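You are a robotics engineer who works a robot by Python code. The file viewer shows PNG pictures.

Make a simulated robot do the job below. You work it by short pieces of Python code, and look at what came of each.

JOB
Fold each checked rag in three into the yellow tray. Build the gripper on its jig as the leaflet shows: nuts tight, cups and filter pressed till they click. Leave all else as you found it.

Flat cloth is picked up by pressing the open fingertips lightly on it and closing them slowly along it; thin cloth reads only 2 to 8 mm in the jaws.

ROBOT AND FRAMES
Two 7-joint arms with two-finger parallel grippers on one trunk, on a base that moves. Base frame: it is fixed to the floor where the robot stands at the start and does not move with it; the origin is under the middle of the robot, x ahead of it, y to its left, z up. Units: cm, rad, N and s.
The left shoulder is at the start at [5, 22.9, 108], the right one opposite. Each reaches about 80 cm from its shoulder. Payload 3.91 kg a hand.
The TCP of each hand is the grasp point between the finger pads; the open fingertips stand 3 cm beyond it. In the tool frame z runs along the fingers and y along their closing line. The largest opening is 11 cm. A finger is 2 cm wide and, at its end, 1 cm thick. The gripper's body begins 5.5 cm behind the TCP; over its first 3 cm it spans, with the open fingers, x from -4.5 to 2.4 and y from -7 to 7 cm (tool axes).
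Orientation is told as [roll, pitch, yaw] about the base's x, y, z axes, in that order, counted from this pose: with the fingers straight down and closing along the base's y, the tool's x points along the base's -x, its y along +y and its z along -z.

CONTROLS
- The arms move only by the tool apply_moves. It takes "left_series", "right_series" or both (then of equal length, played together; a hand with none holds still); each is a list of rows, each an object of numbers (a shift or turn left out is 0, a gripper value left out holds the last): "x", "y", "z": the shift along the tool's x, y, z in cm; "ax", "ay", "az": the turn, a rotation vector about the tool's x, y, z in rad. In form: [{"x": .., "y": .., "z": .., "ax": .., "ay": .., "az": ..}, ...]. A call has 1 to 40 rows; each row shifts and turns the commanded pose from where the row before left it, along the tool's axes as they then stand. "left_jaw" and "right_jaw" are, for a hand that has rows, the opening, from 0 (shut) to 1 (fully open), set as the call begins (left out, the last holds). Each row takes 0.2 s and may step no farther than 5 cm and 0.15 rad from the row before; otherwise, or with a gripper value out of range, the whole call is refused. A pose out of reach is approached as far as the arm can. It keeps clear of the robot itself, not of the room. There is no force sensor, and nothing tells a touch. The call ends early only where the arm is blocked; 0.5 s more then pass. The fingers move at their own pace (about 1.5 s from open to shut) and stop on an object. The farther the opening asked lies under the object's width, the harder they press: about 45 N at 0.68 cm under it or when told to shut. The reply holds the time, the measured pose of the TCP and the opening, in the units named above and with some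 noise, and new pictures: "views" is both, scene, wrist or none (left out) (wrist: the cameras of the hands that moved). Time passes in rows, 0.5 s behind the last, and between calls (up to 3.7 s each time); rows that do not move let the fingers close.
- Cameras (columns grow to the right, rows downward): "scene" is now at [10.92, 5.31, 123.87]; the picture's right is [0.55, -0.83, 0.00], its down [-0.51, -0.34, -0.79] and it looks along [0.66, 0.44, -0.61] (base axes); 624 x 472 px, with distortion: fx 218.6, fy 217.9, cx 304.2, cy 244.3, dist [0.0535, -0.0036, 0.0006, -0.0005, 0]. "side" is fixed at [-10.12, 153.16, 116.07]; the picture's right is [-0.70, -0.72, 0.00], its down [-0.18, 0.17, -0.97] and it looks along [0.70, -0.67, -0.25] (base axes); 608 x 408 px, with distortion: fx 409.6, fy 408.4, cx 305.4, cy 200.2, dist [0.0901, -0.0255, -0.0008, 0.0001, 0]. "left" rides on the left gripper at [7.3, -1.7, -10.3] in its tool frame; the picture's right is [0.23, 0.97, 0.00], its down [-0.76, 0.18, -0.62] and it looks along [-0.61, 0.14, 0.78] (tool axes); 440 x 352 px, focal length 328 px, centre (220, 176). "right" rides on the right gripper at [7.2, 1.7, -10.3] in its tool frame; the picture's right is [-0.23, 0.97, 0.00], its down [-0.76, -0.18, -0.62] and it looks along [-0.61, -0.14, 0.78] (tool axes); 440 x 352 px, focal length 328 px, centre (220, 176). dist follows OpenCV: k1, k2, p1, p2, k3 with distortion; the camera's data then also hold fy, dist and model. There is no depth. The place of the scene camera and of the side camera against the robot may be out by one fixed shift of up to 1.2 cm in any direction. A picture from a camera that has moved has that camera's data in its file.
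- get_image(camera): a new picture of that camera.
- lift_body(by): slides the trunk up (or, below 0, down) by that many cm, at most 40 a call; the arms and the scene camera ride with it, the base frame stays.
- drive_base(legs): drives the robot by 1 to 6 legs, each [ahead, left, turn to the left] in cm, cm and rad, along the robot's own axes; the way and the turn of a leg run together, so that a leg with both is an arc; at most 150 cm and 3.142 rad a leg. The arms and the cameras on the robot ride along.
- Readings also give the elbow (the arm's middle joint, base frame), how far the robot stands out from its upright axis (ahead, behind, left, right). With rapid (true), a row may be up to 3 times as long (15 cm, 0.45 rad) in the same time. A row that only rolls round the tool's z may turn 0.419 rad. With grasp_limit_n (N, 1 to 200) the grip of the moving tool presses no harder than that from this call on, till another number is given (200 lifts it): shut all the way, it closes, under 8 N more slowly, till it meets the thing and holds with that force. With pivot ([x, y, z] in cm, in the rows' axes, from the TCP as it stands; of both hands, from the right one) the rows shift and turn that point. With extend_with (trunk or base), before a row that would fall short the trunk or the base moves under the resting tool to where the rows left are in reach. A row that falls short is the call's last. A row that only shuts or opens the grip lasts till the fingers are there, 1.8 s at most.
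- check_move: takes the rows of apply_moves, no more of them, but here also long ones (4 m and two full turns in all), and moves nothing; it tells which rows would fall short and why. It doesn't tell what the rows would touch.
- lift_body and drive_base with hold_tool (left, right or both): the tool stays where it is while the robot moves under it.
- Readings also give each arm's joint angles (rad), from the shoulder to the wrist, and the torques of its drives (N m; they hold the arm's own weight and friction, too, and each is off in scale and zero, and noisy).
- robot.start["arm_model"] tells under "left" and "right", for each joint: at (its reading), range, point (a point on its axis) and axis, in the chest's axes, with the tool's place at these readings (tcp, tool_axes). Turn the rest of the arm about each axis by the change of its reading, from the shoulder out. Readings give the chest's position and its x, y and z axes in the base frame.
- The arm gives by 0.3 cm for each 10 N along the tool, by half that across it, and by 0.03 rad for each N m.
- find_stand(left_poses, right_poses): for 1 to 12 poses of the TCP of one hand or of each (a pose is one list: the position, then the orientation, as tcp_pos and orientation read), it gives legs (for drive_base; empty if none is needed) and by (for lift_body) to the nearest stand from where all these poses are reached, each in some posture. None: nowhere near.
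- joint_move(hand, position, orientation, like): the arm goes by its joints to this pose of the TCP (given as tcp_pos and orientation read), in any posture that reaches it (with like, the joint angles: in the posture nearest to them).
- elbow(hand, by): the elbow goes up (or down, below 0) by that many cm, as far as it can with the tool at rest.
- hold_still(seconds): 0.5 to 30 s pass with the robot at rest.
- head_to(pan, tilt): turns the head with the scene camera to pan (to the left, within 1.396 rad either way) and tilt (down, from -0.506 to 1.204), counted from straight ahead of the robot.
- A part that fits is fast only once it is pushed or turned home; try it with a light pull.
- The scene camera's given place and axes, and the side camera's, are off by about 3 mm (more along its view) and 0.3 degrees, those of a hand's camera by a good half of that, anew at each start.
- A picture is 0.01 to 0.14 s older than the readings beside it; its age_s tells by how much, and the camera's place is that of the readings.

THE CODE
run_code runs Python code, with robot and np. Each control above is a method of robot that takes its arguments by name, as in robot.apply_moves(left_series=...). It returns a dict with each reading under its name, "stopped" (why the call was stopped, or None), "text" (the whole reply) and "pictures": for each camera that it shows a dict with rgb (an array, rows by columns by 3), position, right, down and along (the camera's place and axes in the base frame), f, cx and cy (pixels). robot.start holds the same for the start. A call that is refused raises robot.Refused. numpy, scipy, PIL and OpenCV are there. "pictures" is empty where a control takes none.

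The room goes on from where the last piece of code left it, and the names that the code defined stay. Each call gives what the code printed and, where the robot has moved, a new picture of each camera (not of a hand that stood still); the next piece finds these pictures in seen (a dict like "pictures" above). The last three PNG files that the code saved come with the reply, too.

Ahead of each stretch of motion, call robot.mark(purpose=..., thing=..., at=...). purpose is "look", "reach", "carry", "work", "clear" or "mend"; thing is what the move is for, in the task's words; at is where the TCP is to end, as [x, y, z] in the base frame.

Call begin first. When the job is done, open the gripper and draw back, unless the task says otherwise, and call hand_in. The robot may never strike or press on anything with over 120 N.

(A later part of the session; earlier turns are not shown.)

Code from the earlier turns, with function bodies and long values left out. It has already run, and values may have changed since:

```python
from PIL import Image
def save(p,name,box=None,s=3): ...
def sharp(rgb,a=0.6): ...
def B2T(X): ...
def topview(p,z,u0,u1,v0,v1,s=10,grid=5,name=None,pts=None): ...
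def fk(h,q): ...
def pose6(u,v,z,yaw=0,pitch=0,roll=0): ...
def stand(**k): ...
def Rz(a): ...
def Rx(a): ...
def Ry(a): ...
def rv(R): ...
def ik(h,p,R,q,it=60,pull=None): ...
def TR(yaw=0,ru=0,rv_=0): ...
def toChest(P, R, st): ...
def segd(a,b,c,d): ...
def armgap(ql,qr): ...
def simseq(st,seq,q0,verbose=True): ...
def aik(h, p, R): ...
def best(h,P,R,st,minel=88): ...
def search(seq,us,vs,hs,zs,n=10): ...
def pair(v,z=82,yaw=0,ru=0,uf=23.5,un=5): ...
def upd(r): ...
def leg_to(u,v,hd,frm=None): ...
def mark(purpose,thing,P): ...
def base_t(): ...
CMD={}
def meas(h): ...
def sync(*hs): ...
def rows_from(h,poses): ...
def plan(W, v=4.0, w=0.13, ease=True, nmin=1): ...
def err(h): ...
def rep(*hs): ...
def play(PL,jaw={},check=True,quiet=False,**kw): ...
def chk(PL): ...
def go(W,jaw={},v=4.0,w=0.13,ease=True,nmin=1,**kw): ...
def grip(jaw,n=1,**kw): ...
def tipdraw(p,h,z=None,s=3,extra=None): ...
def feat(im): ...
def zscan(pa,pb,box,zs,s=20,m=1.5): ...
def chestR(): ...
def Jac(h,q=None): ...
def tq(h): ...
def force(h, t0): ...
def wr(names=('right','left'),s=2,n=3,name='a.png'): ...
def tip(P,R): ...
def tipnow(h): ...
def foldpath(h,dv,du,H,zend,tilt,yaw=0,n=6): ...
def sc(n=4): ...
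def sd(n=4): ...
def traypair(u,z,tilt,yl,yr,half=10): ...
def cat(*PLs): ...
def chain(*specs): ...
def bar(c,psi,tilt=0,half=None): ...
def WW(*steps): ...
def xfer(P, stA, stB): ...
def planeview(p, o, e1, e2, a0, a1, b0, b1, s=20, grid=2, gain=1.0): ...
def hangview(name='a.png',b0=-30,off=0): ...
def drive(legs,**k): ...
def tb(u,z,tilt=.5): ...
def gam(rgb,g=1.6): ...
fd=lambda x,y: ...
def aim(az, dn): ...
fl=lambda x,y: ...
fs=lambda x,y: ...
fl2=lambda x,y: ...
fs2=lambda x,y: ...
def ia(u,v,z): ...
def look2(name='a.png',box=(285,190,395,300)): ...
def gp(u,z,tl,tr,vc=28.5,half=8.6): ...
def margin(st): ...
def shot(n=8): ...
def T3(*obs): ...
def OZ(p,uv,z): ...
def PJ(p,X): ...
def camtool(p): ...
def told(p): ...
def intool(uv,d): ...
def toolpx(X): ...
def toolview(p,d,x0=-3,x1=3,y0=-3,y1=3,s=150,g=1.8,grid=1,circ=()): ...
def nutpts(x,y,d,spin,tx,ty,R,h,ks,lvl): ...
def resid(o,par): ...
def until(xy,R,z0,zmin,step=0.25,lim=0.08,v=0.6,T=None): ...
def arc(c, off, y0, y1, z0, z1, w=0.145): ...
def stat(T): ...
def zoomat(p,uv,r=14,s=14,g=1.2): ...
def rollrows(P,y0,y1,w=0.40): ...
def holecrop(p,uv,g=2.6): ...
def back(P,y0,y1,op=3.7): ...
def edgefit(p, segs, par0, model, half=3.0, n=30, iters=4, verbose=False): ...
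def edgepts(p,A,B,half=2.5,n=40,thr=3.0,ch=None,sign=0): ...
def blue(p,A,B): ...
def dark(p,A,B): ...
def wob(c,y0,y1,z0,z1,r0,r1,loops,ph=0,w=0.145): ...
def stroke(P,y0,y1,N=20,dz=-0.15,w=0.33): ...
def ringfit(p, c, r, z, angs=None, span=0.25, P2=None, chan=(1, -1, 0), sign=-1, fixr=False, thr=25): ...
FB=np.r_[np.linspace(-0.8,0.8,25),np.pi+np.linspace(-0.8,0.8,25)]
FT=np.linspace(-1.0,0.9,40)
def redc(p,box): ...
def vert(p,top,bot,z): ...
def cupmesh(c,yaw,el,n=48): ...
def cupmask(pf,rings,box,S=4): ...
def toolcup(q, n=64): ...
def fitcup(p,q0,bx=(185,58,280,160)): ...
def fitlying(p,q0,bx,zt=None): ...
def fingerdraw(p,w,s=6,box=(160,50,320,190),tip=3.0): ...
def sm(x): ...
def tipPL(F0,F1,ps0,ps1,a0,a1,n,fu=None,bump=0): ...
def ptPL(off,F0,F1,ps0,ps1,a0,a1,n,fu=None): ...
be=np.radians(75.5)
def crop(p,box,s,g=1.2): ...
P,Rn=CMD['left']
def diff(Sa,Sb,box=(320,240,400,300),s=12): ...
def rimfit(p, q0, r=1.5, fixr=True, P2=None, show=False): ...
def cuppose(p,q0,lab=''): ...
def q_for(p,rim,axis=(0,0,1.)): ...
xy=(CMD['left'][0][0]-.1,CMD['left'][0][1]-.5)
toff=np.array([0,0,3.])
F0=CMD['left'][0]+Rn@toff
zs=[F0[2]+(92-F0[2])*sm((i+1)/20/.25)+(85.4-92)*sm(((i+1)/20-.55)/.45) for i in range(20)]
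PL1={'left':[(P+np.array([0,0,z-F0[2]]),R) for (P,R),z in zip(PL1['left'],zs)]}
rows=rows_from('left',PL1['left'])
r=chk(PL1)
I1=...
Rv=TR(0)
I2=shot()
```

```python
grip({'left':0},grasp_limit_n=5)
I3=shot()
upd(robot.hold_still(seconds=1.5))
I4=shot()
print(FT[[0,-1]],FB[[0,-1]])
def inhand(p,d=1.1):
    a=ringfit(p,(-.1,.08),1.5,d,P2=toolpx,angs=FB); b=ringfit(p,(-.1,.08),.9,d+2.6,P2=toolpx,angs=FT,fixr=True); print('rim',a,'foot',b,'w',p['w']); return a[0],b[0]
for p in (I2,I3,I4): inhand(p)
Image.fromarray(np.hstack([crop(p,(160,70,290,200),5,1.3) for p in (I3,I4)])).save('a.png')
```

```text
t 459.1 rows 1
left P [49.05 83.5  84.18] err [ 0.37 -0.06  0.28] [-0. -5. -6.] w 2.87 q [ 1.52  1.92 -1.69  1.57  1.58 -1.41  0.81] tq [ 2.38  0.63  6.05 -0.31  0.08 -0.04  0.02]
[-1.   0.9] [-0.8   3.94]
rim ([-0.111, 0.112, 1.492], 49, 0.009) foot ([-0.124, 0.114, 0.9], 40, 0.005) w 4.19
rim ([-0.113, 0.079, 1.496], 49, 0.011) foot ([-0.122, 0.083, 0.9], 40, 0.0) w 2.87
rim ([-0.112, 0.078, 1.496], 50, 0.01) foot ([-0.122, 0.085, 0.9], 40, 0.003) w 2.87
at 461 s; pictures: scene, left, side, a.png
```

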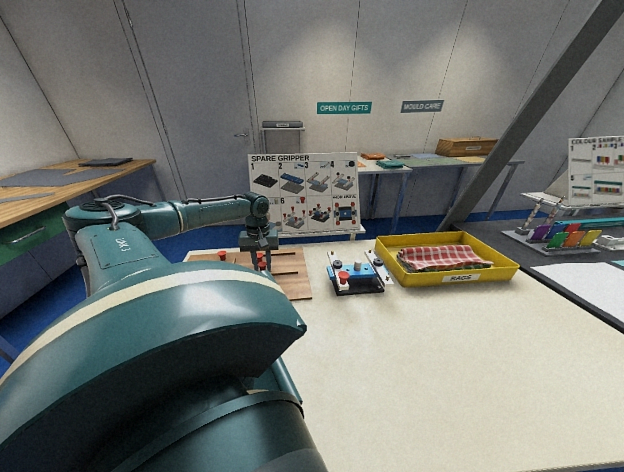

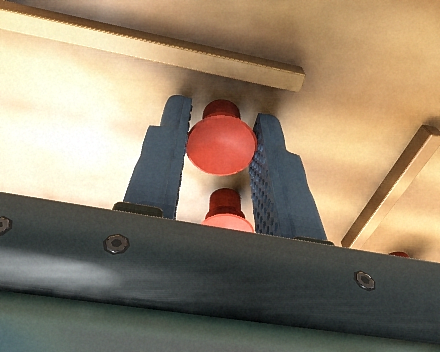

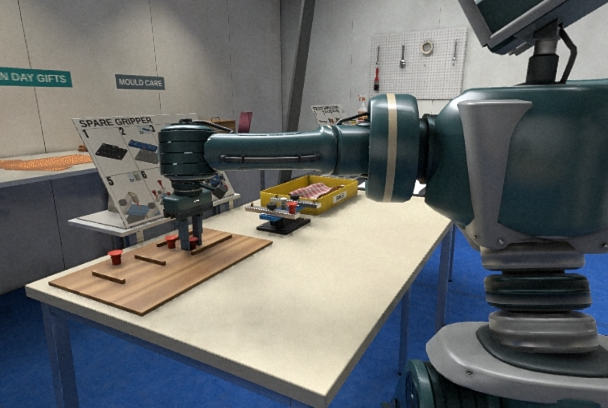

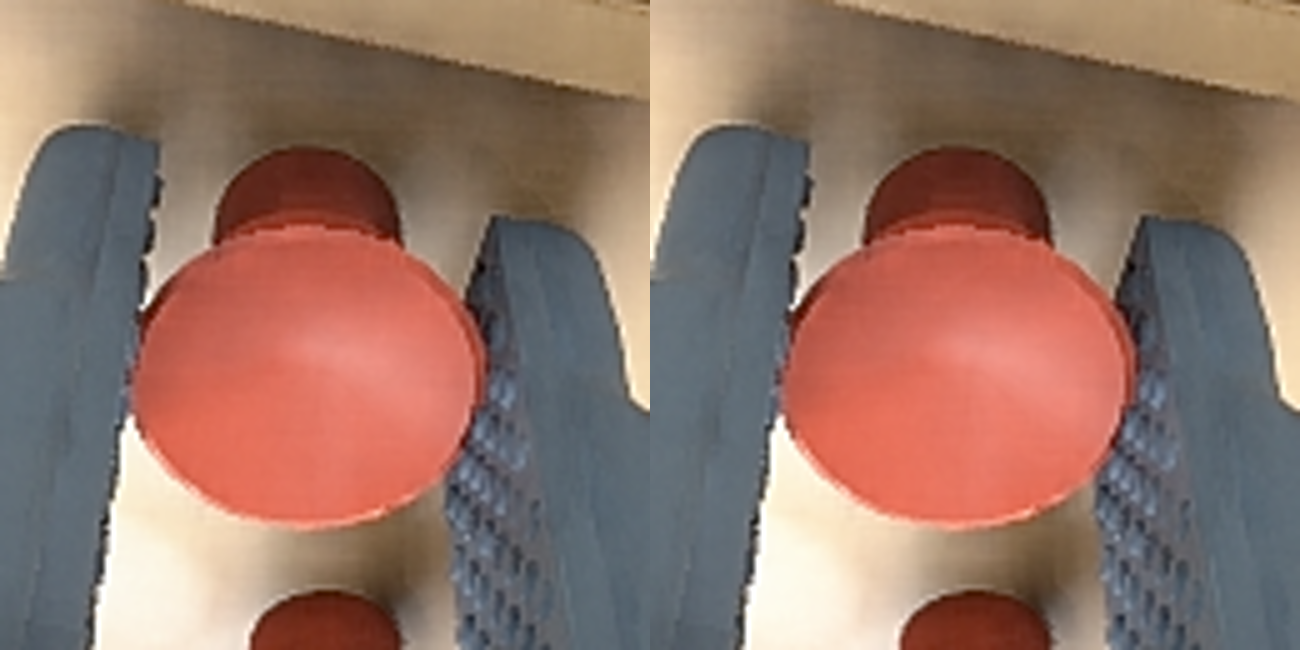

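```python
mark('carry','cup',(47.3,49.25,92.2))
go({'left':[((48.68,83.56,84.4),Rv)]},v=.5,quiet=True,nmin=5)
I5=shot(); a,b=inhand(I5)
if abs(b[1]-a[1])<.03 and abs(I5['w']-2.87)<.03:
    PL=plan({'left':[((48.6,82.5,90.0),Rv),((48.2,74,93.2),Rv),((47.5,56,93.5),Rv),((47.35,49.3,92.3),Rv)]},3.5,0.13,True,1)
    r=chk(PL)
    if 'every row' in r['text']:
        play(PL); I6=shot(); inhand(I6); save(gam(sharp(I6['rgb']),1.3),'a.png',s=2.5)
```

```text
rim ([-0.115, 0.084, 1.497], 49, 0.01) foot ([-0.123, 0.083, 0.9], 40, 0.0) w 2.87
14 rows: every row is in reach
t 465.0 rows 14
left P [47.32 49.2  92.54] err [-0.03 -0.1   0.24] [ 2. -3. -7.] w 2.87 q [ 1.59  0.96 -1.48  0.94  1.51 -1.67  1.14] tq [14.9  -0.33  4.84  0.5  -0.01 -0.04  0.03]
rim ([-0.117, 0.069, 1.484], 49, 0.005) foot ([-0.116, 0.082, 0.9], 40, 0.01) w 2.87
at 465 s; pictures: scene, left, side, a.png
```

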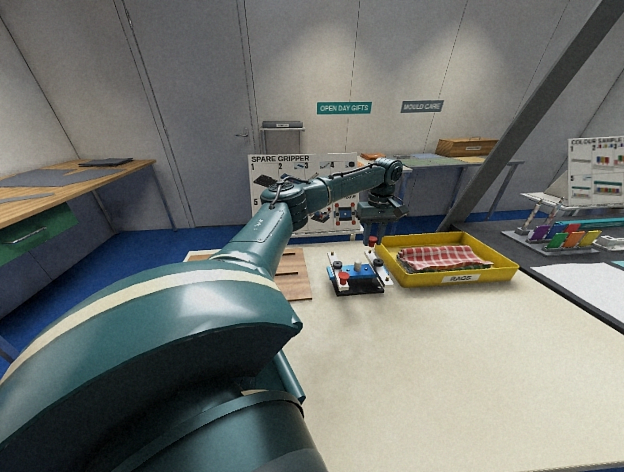

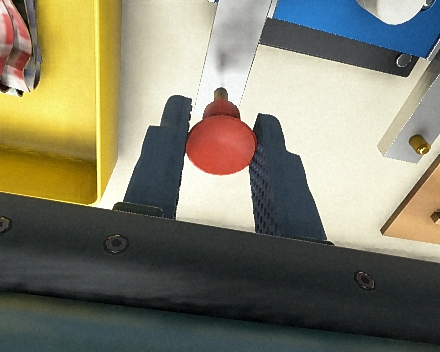

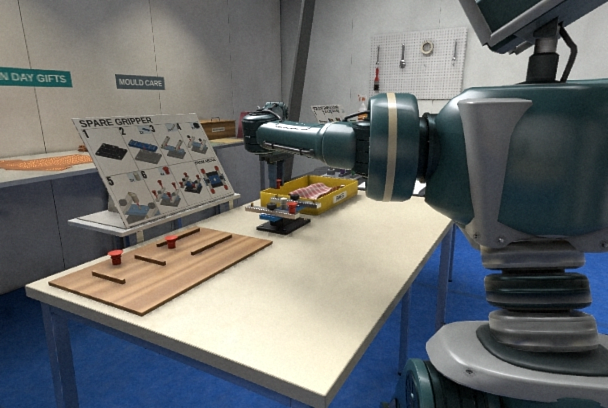

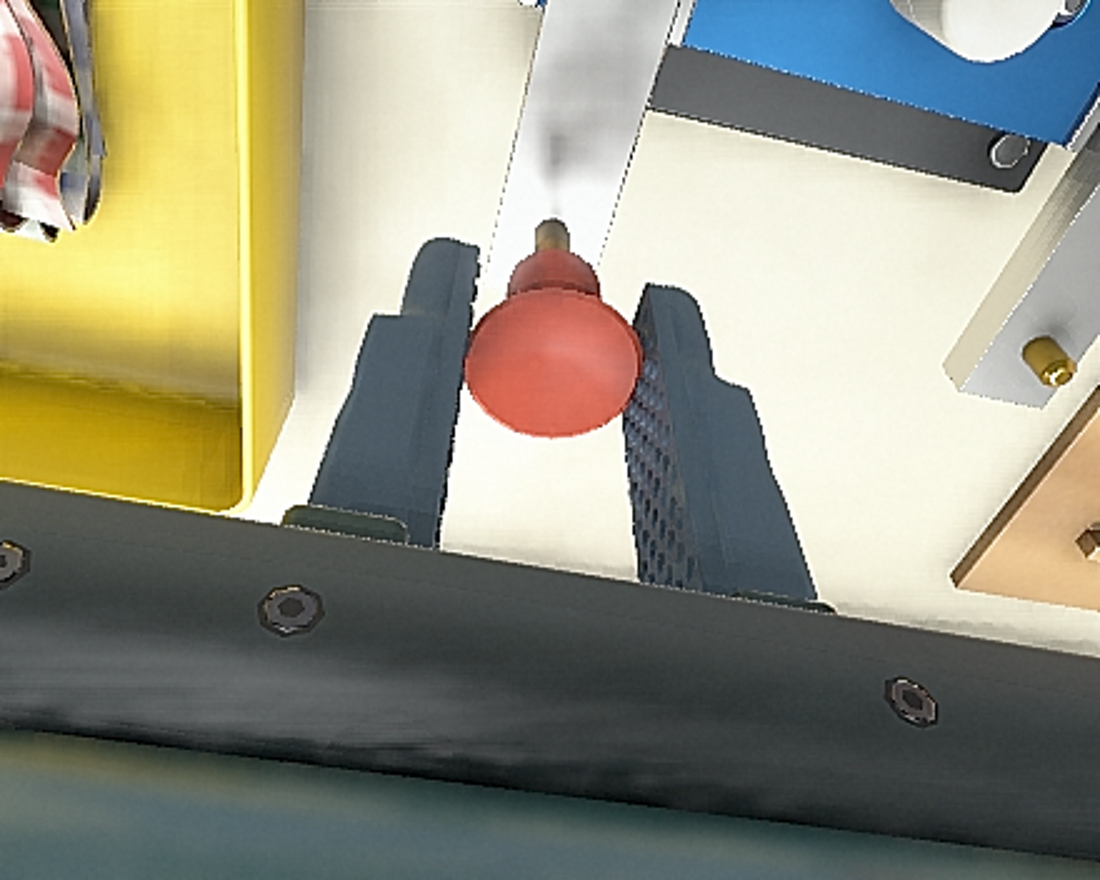

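```python
def nip(p,c,z=86.05):
    r=ringfit(p,c,.36,z,angs=np.pi+np.linspace(-1.3,1.3,30),span=.3,chan=(0,0,1),sign=1,thr=100)
    r2=ringfit(p,r[0][:2],.36,z,angs=np.pi+np.linspace(-1.3,1.3,30),span=.15,chan=(0,0,1),sign=1,thr=100,fixr=True); return r,r2
c=OZ(I6,(221,93.5),86.05); print(c,nip(I6,c[:2]))
Pt,Rt=told(I6); print('foot',Pt+Rt@np.array([-.12,.08,3.7]))
Image.fromarray(topview(I6,86.05,44,51,46,53,s=130,grid=1)).save('a.png')
print('A+',OZ(I6,(1059/2.5,377/2.5),87.25))
```

```text
[47.46 49.22 86.05] (([47.46, 49.216, 0.352], 30, 0.003), ([47.47, 49.217, 0.36], 30, 0.005))
foot [47.4  49.21 88.84]
A+ [47.78 61.22 87.25]
at 465 s; pictures: a.png
```

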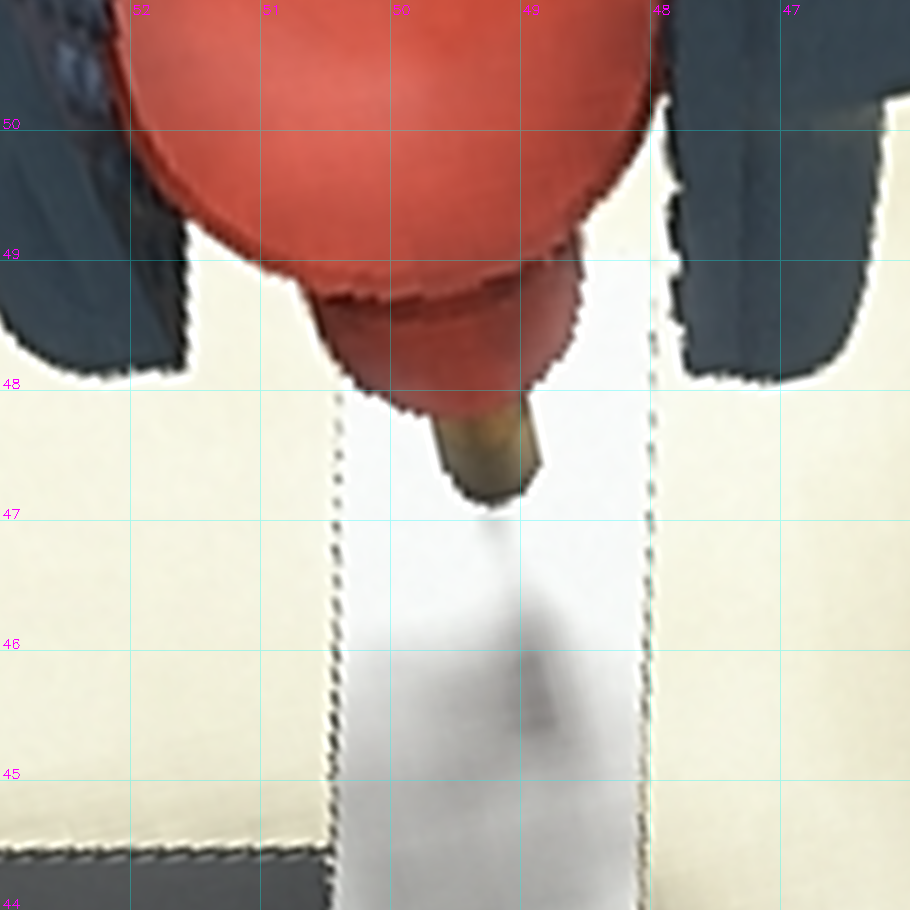

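```python
xy=(47.41,49.31)
mark('work','cup',(xy[0],xy[1],89.5))
go({'left':[((xy[0],xy[1],91.0),Rv)]},v=.7,quiet=True)
T0=tq('left'); stat(T0); S12=sc(8)
I7=shot(); Pt,Rt=told(I7); print('foot',Pt+Rt@np.array([-.12,.08,3.7]))
until(xy,Rv,90.5,89.55,step=.32,lim=.38,v=.4,T=T0)
I8=shot(); inhand(I8)
Image.fromarray(np.hstack([crop(p,(160,60,290,190),5,1.3) for p in (I7,I8)])).save('a.png')
```

```text
meas [47.39 49.16 91.26] err [-0.02 -0.15  0.26] [-0. -5. -7.] F [0. 0. 0.] w 2.87 q7 1.138 t7 0.0
foot [47.49 49.17 87.55]
cmd z 90.50 meas [47.49 49.19 90.73] err [ 0.08 -0.12  0.23] [ 2. -5. -7.] F [-0.18  0.29  0.14] w 2.87 t7 -0.04
cmd z 90.18 meas [47.49 49.2  90.46] err [ 0.08 -0.11  0.28] [ 2. -5. -7.] F [-0.24 -0.4  -0.15] w 2.87 t7 0.01
cmd z 89.86 meas [47.51 49.21 90.14] err [ 0.1  -0.1   0.28] [ 2. -5. -7.] F [-0.34 -0.23  0.26] w 2.87 t7 -0.03
cmd z 89.55 meas [47.47 49.22 89.83] err [ 0.06 -0.09  0.28] [ 2. -5. -7.] F [-0.34  0.13  0.14] w 2.87 t7 -0.03
rim ([-0.116, 0.07, 1.492], 50, 0.005) foot ([-0.14, 0.076, 0.9], 40, 0.01) w 2.87
at 470 s; pictures: scene, left, side, a.png
```

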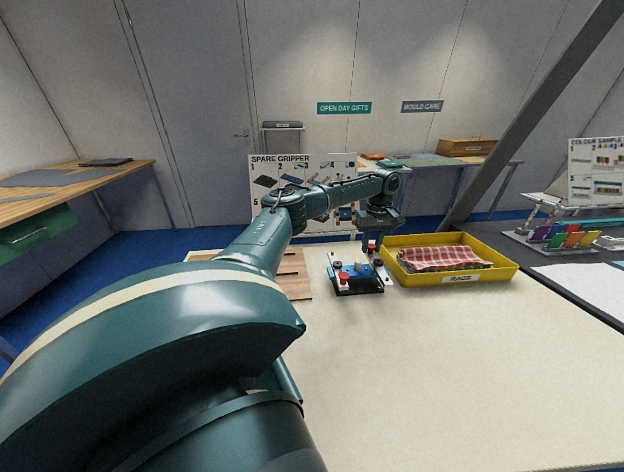

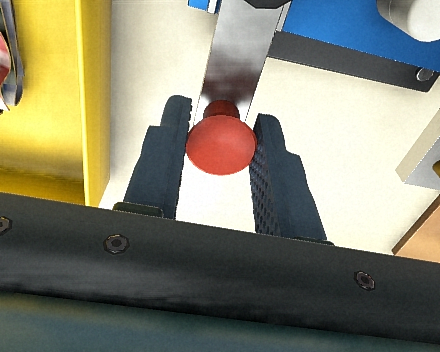

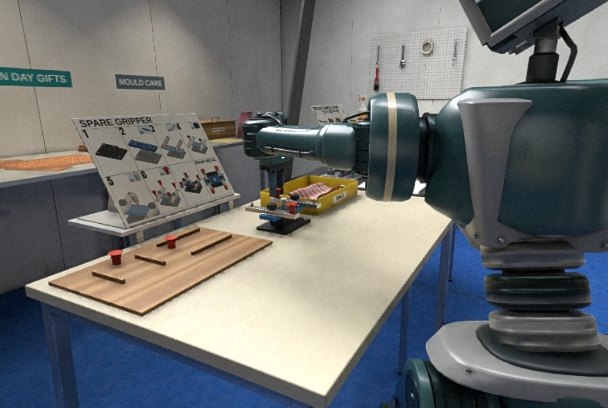

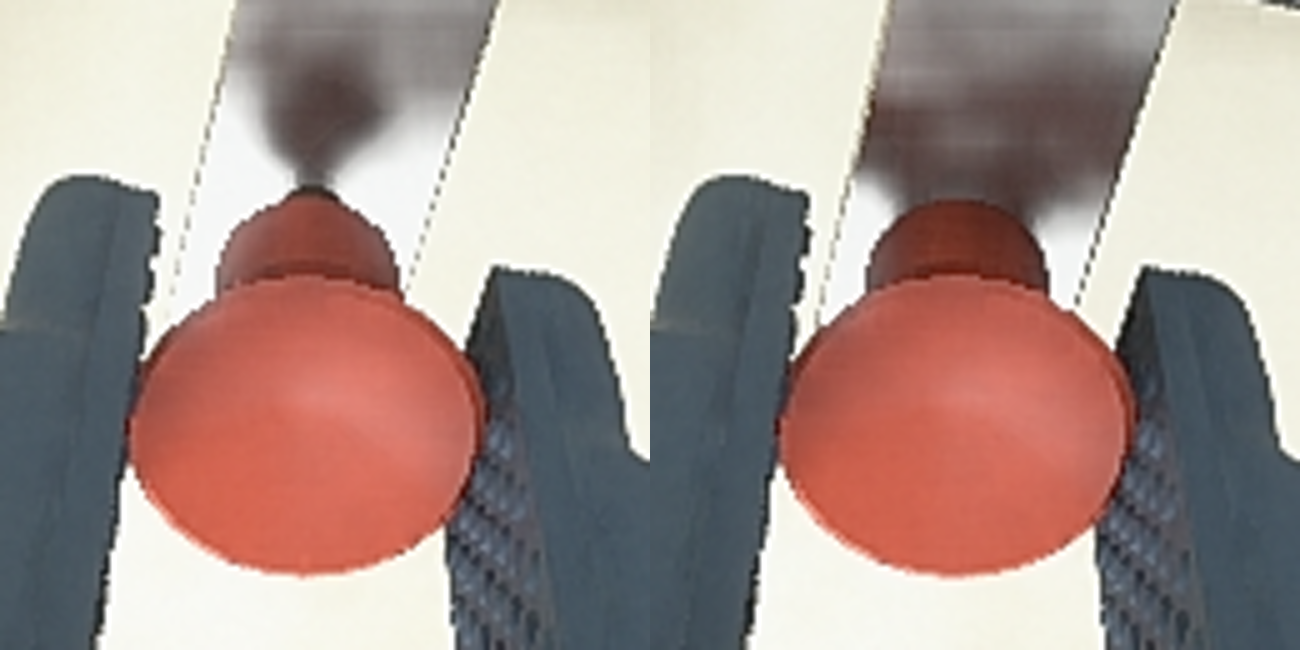

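```python
grip({'left':0},grasp_limit_n=20,quiet=True); stat(T0)
until(xy,Rv,89.38,88.7,step=.17,lim=.70,v=.4,T=T0)
I9=shot(); inhand(I9); S13=sc(8)
Image.fromarray(diff(S12,S13,box=(320,230,410,300),s=11)).save('c.png')
```

```text
meas [47.47 49.22 89.82] err [ 0.06 -0.09  0.27] [ 2. -5. -7.] F [-0.22 -0.75 -1.21] w 2.81 q7 1.136 t7 -0.01
cmd z 89.38 meas [47.47 49.22 89.77] err [ 0.06 -0.09  0.39] [-0. -5. -7.] F [ 0.74 -0.83  2.38] w 2.81 t7 -0.02
cmd z 89.21 meas [47.51 49.25 89.73] err [ 0.1  -0.06  0.52] [-2. -5. -7.] F [ 3.29 -1.08  4.64] w 2.81 t7 0.09
cmd z 89.04 meas [47.51 49.25 89.72] err [ 0.1  -0.06  0.68] [-2. -7. -7.] F [ 3.57 -0.14  8.14] w 2.81 t7 -0.01
cmd z 88.87 meas [47.51 49.25 89.72] err [ 0.1  -0.06  0.85] [-2. -7. -7.] F [ 4.04  0.28 12.08] w 2.81 t7 0.01
rim ([-0.116, 0.064, 1.484], 50, 0.005) foot ([-0.118, 0.082, 0.9], 40, 0.005) w 2.81
at 472 s; pictures: scene, side, c.png
```

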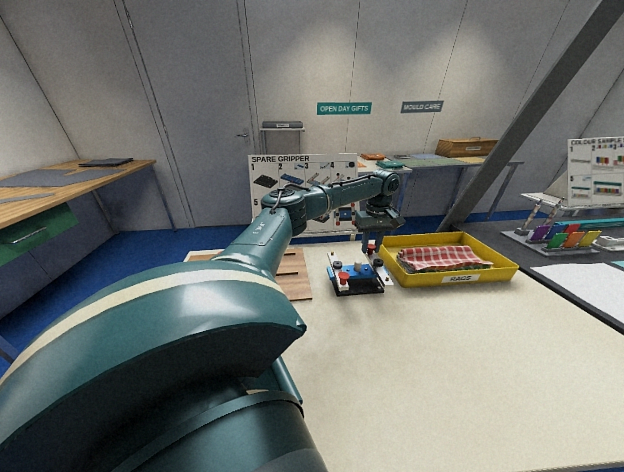

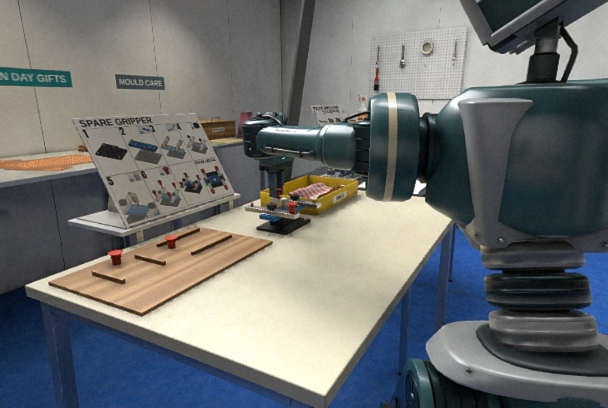

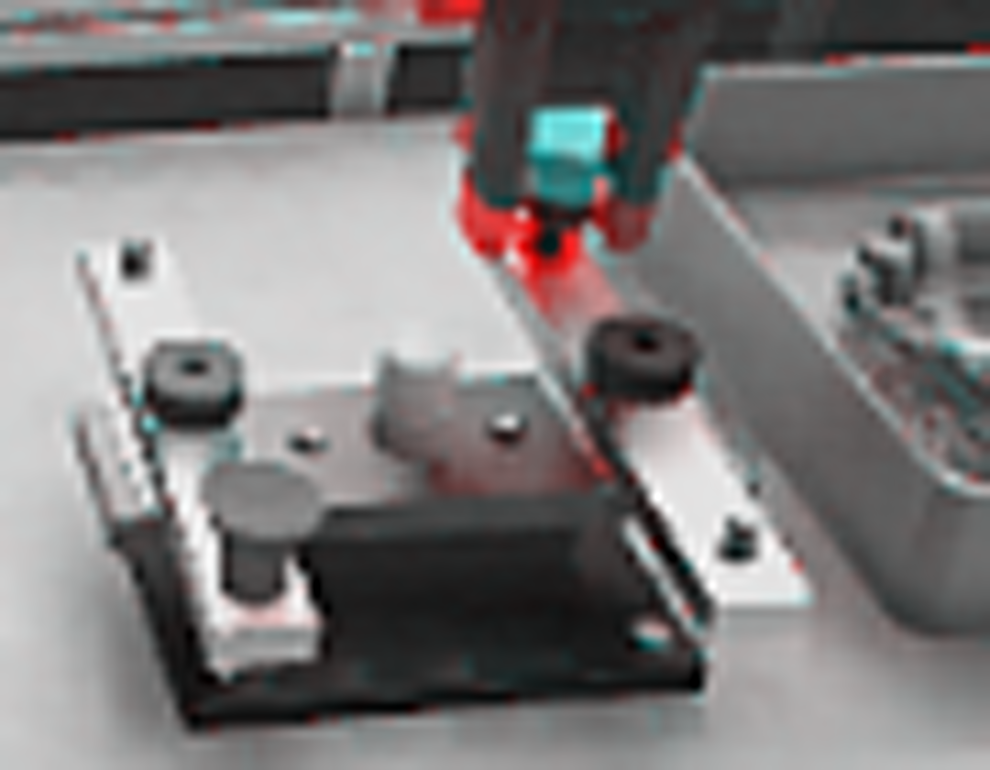

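```python
mark('work','cup',(xy[0],xy[1],89.95))
go({'left':[((xy[0],xy[1],89.95),Rv)]},v=.5,quiet=True); stat(T0)
I10=shot(); inhand(I10); S14=sc(8)
Image.fromarray(diff(S13,S14,box=(320,230,410,300),s=11)).save('c.png')
g1=crop(I9,(120,0,440,200),4).mean(-1); g2=crop(I10,(120,0,440,200),4).mean(-1)
Image.fromarray(np.dstack([g1,g2,g2]).astype(np.uint8)).save('a.png')
```

```text
meas [47.44 49.22 90.02] err [ 0.03 -0.09  0.07] [ 2. -5. -6.] F [-1.51  1.14 -4.41] w 2.81 q7 1.14 t7 0.0
rim ([-0.122, 0.071, 1.512], 50, 0.005) foot ([-0.19, 0.07, 0.9], 40, 0.005) w 2.81
at 474 s; pictures: scene, left, side, c.png, a.png
```

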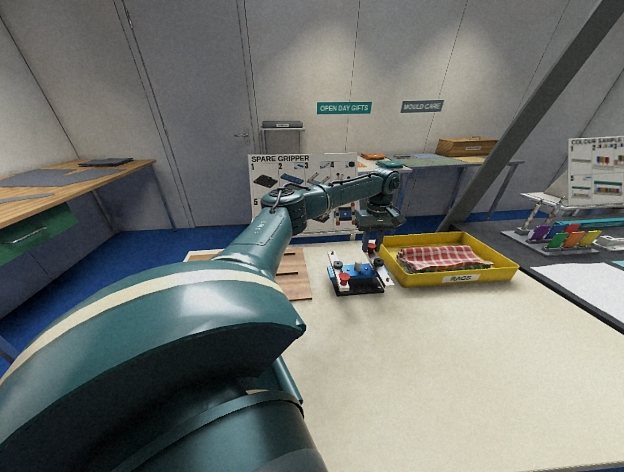

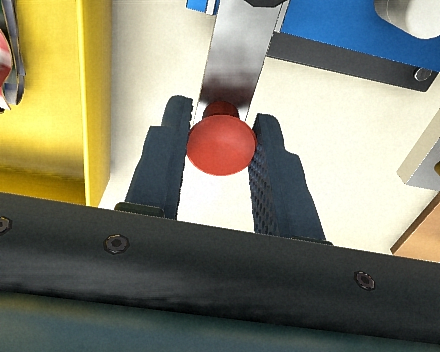

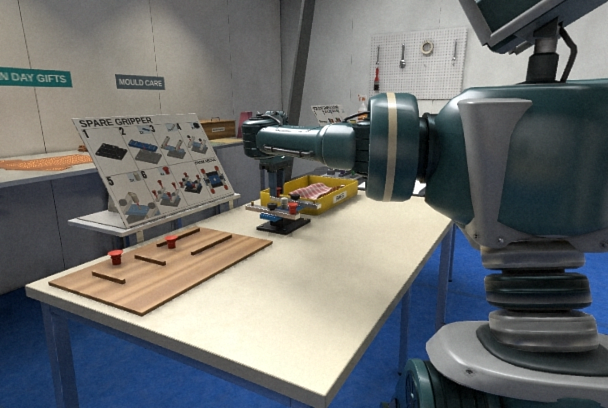

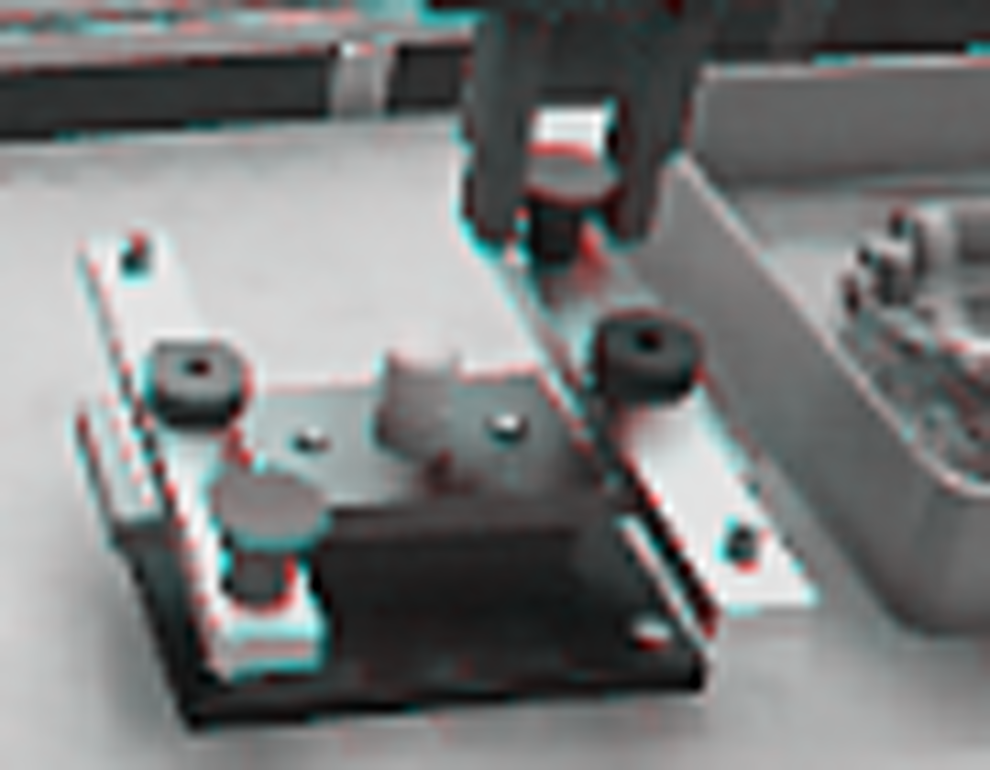

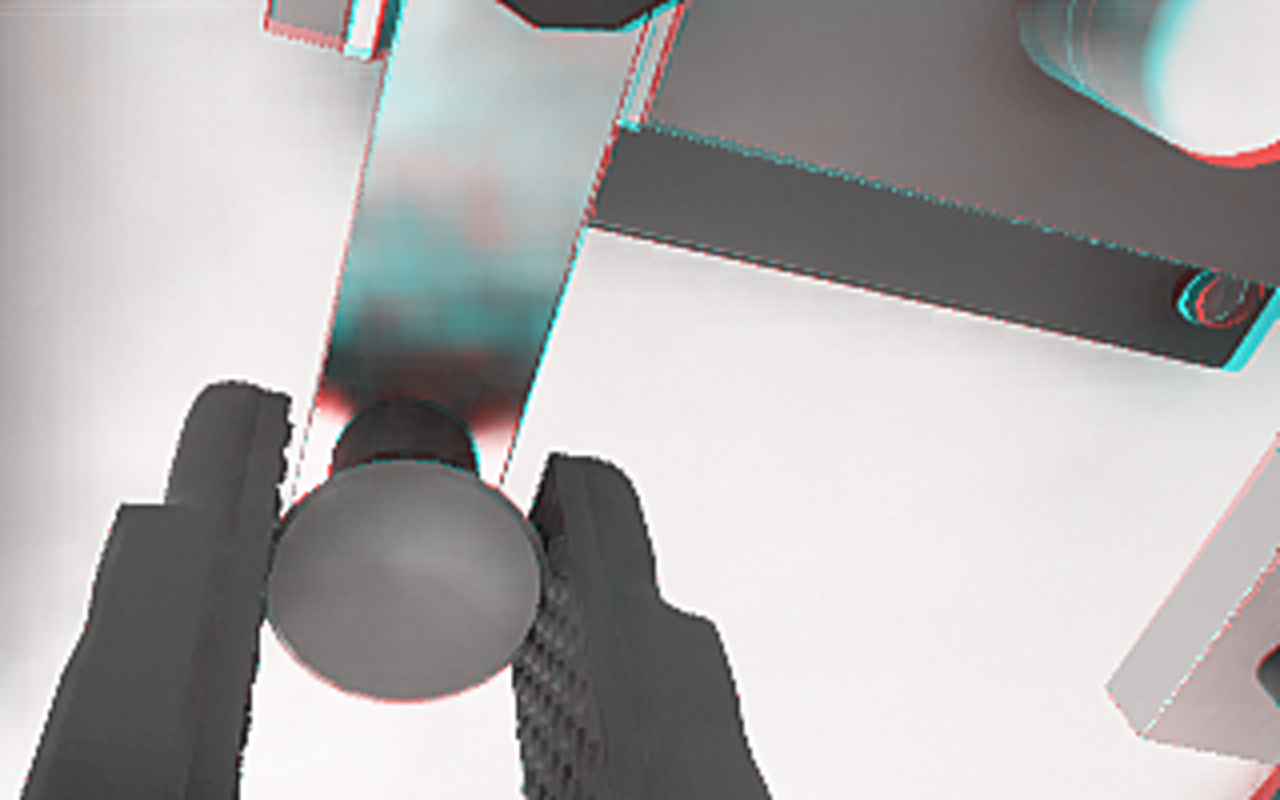

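```python
def release(xy,z):
    mark('clear','cup',(xy[0],xy[1],93))
    go({'left':[((xy[0],xy[1],z),Rv)]},v=.5,quiet=True)
    go({'left':[((xy[0],xy[1],z),Rv)]},{'left':4.2},nmin=2,quiet=True)
release(xy,89.42)
PL=plan({'left':[((xy[0],xy[1],92.6),Rv),((48.2,55,93.5),Rv),((52.8,79,92),Rv),((53.8,84.95,87.2),Rv)]},3.8,0.13,True,1)
r=chk(PL)
if 'every row' in r['text']:
    mark('reach','cup',(53.8,84.95,83.9))
    play(PL); J1=shot()
    print(ringfit(J1,(54.2,84.87),1.5,83.1)); Pt,Rt=told(J1); print('axis',Pt+Rt@np.array([-.13,.08,1.1]))
    Image.fromarray(crop(sc(8),(310,230,410,305),12)).save('b.png')
```

```text
13 rows: every row is in reach
t 478.4 rows 13
left P [54.13 84.79 87.47] err [ 0.33 -0.16  0.27] [-2. -4. -7.] w 4.19 q [ 1.56  1.83 -1.61  1.31  1.59 -1.51  0.64] tq [ 2.99  0.48  6.03 -0.02  0.   -0.03  0.07]
([54.298, 84.909, 1.499], 72, 0.009)
axis [54.19 84.81 86.38]
at 478 s; pictures: scene, left, side, b.png
```

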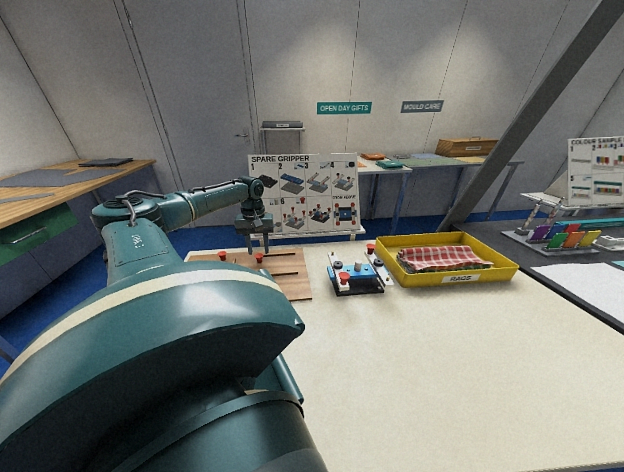

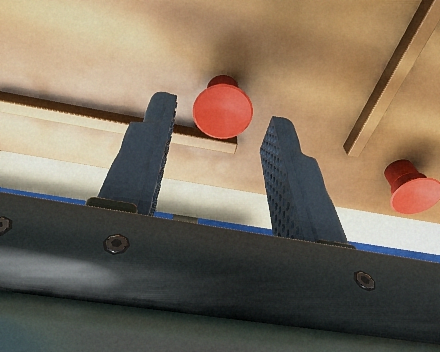

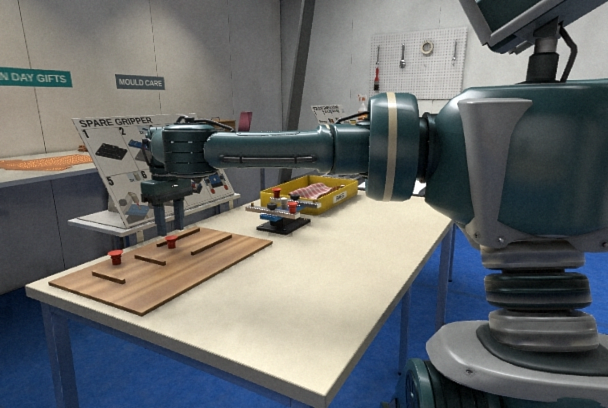

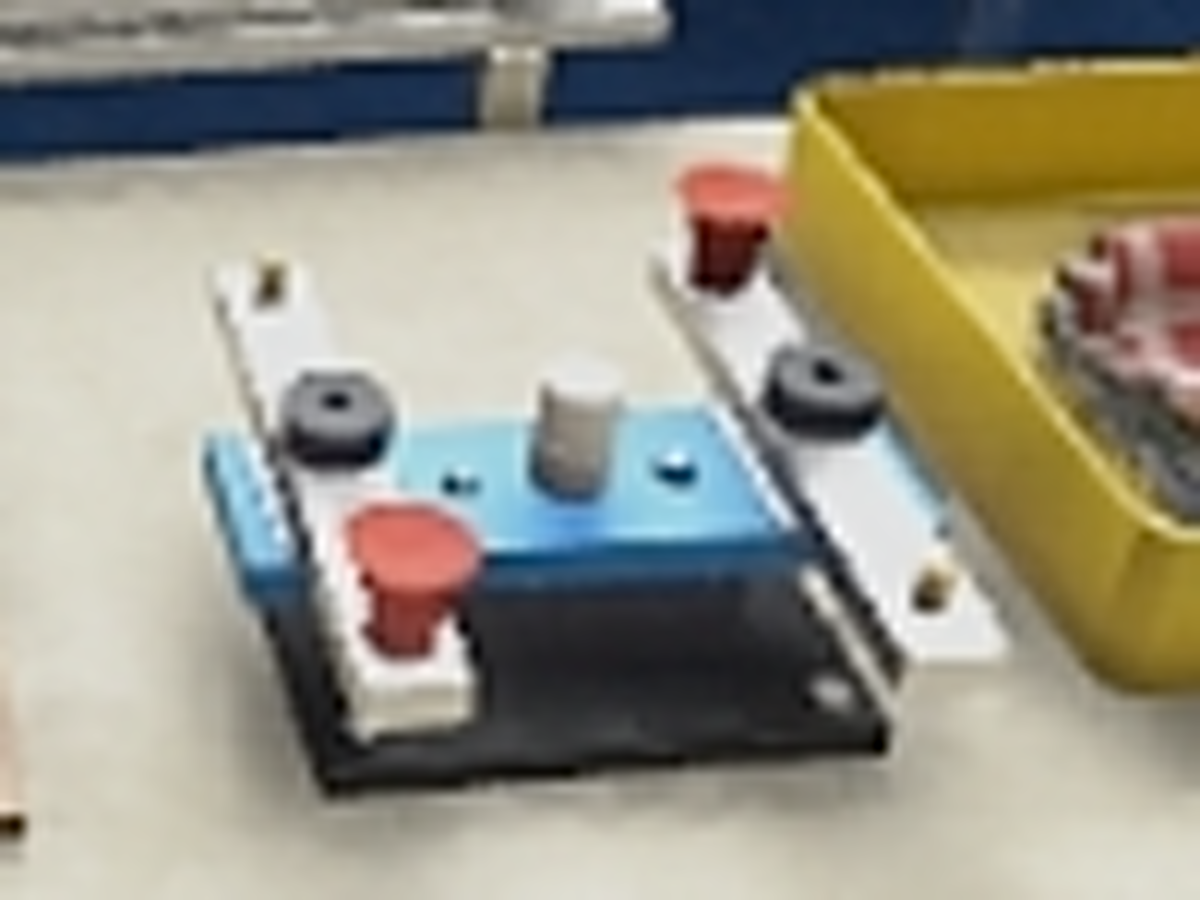

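```python
def pickcup(xy):
    go({'left':[((xy[0],xy[1],83.9),Rv)]},v=1.3,grasp_limit_n=5,quiet=True)
    p=shot(); a,b=inhand(p)
    if abs(a[1]-.08)>.15 or abs(a[0]+.13)>.35 or abs(a[2]-1.49)>.05: print('off centre'); return False
    grip({'left':0},grasp_limit_n=5,quiet=True)
    p=shot(); a,b=inhand(p)
    return abs(a[1]-b[1])<.05 and abs(p['w']-2.87)<.04
if pickcup((53.88,85.02)):
    PL=plan({'left':[((53.5,84.3,89.5),Rv),((49.5,76.5,93.5),Rv),((37,54.5,94),Rv),((34.15,49.3,92.3),Rv)]},3.5,0.13,True,1)
    r=chk(PL)
    if 'every row' in r['text']:
        mark('carry','cup',(34.15,49.3,92.3))
        play(PL); J2=shot(); a,b=inhand(J2); save(gam(sharp(J2['rgb']),1.3),'a.png',s=2.5)
        Pt,Rt=told(J2); print('foot',Pt+Rt@np.array([b[0],b[1],3.7]))
        Image.fromarray(topview(J2,86.05,31,38,46,53,s=130,grid=1)).save('b.png')
```

```text
rim ([-0.118, 0.192, 1.5], 50, 0.009) foot ([-0.12, 0.212, 0.9], 40, 0.005) w 4.19
rim ([-0.131, 0.068, 1.503], 49, 0.012) foot ([-0.139, 0.167, 0.9], 40, 0.005) w 2.9
at 482 s; pictures: scene, left, side
```

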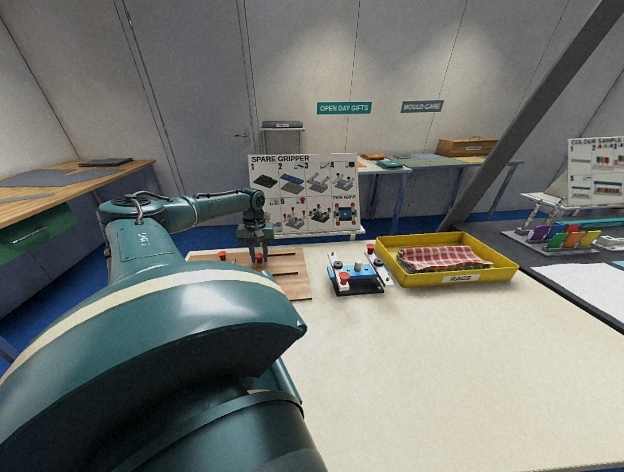

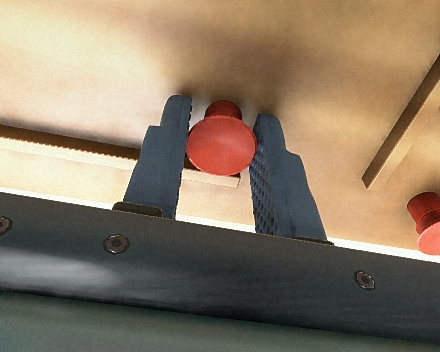

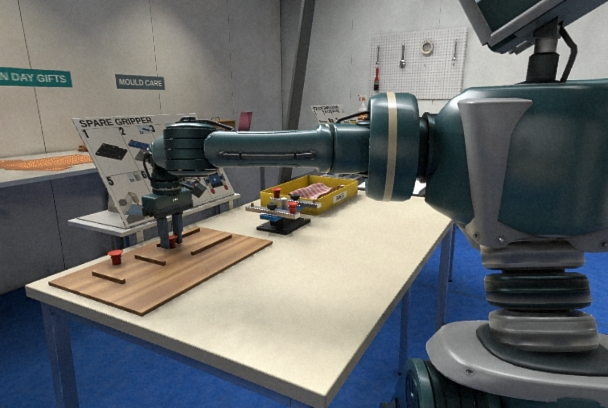

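```python
p=shot(); inhand(p)
upd(robot.hold_still(seconds=1.5))
p=shot(); inhand(p); print(err('left'))
```

```text
rim ([-0.13, 0.071, 1.502], 50, 0.011) foot ([-0.14, 0.165, 0.9], 40, 0.005) w 2.9
rim ([-0.131, 0.067, 1.503], 49, 0.01) foot ([-0.137, 0.168, 0.9], 40, 0.005) w 2.9
(array([ 0.39, -0.19,  0.32]), array([-0.  , -0.  , -0.01]))
at 483 s; pictures: scene, side
```

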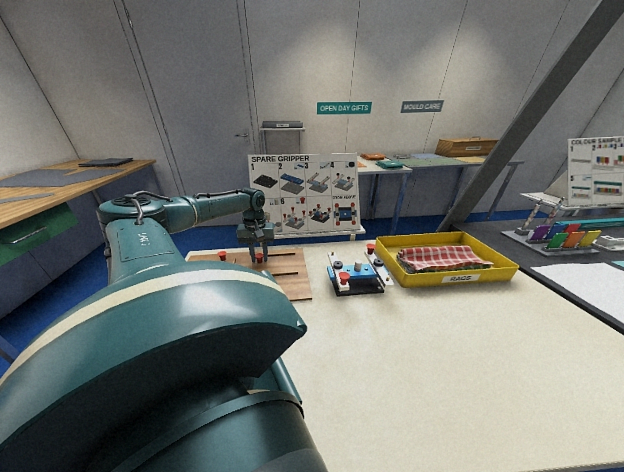

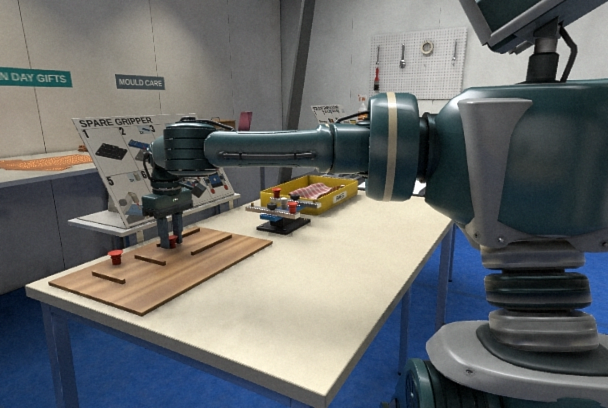

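```python
mark('carry','cup',(34.15,49.3,92.3))
go({'left':[((53.88,85.02,84.45),Rv)]},v=.5,quiet=True,nmin=5)
p=shot(); a,b=inhand(p)
if abs(b[1]-a[1]-.098)<.02:
    PL=plan({'left':[((53.5,84.3,89.5),Rv),((49.5,76.5,93.5),Rv),((37,54.5,94),Rv),((34.15,49.25,92.3),Rv)]},3.5,0.13,True,1)
    r=chk(PL)
    if 'every row' in r['text']:
        play(PL); J2=shot(); a,b=inhand(J2); save(gam(sharp(J2['rgb']),1.3),'a.png',s=2.5)
        Pt,Rt=told(J2); print('foot',Pt+Rt@np.array([b[0],b[1],3.7]))
        Image.fromarray(topview(J2,86.05,31,38,46,53,s=130,grid=1)).save('b.png')
```

```text
rim ([-0.131, 0.087, 1.495], 50, 0.013) foot ([-0.131, 0.169, 0.9], 40, 0.005) w 2.9
16 rows: every row is in reach
t 487.9 rows 16
left P [34.2  49.2  92.43] err [ 0.05 -0.05  0.13] [-0. -2. -5.] w 2.9 q [ 1.55  1.07 -1.44  1.54  1.56 -1.69  1.62] tq [12.62  0.04  6.06  0.08  0.    0.05  0.04]
rim ([-0.142, 0.075, 1.501], 50, 0.006) foot ([-0.136, 0.162, 0.9], 40, 0.01) w 2.9
foot [34.27 49.3  88.74]
at 488 s; pictures: scene, left, side, a.png, b.png
```

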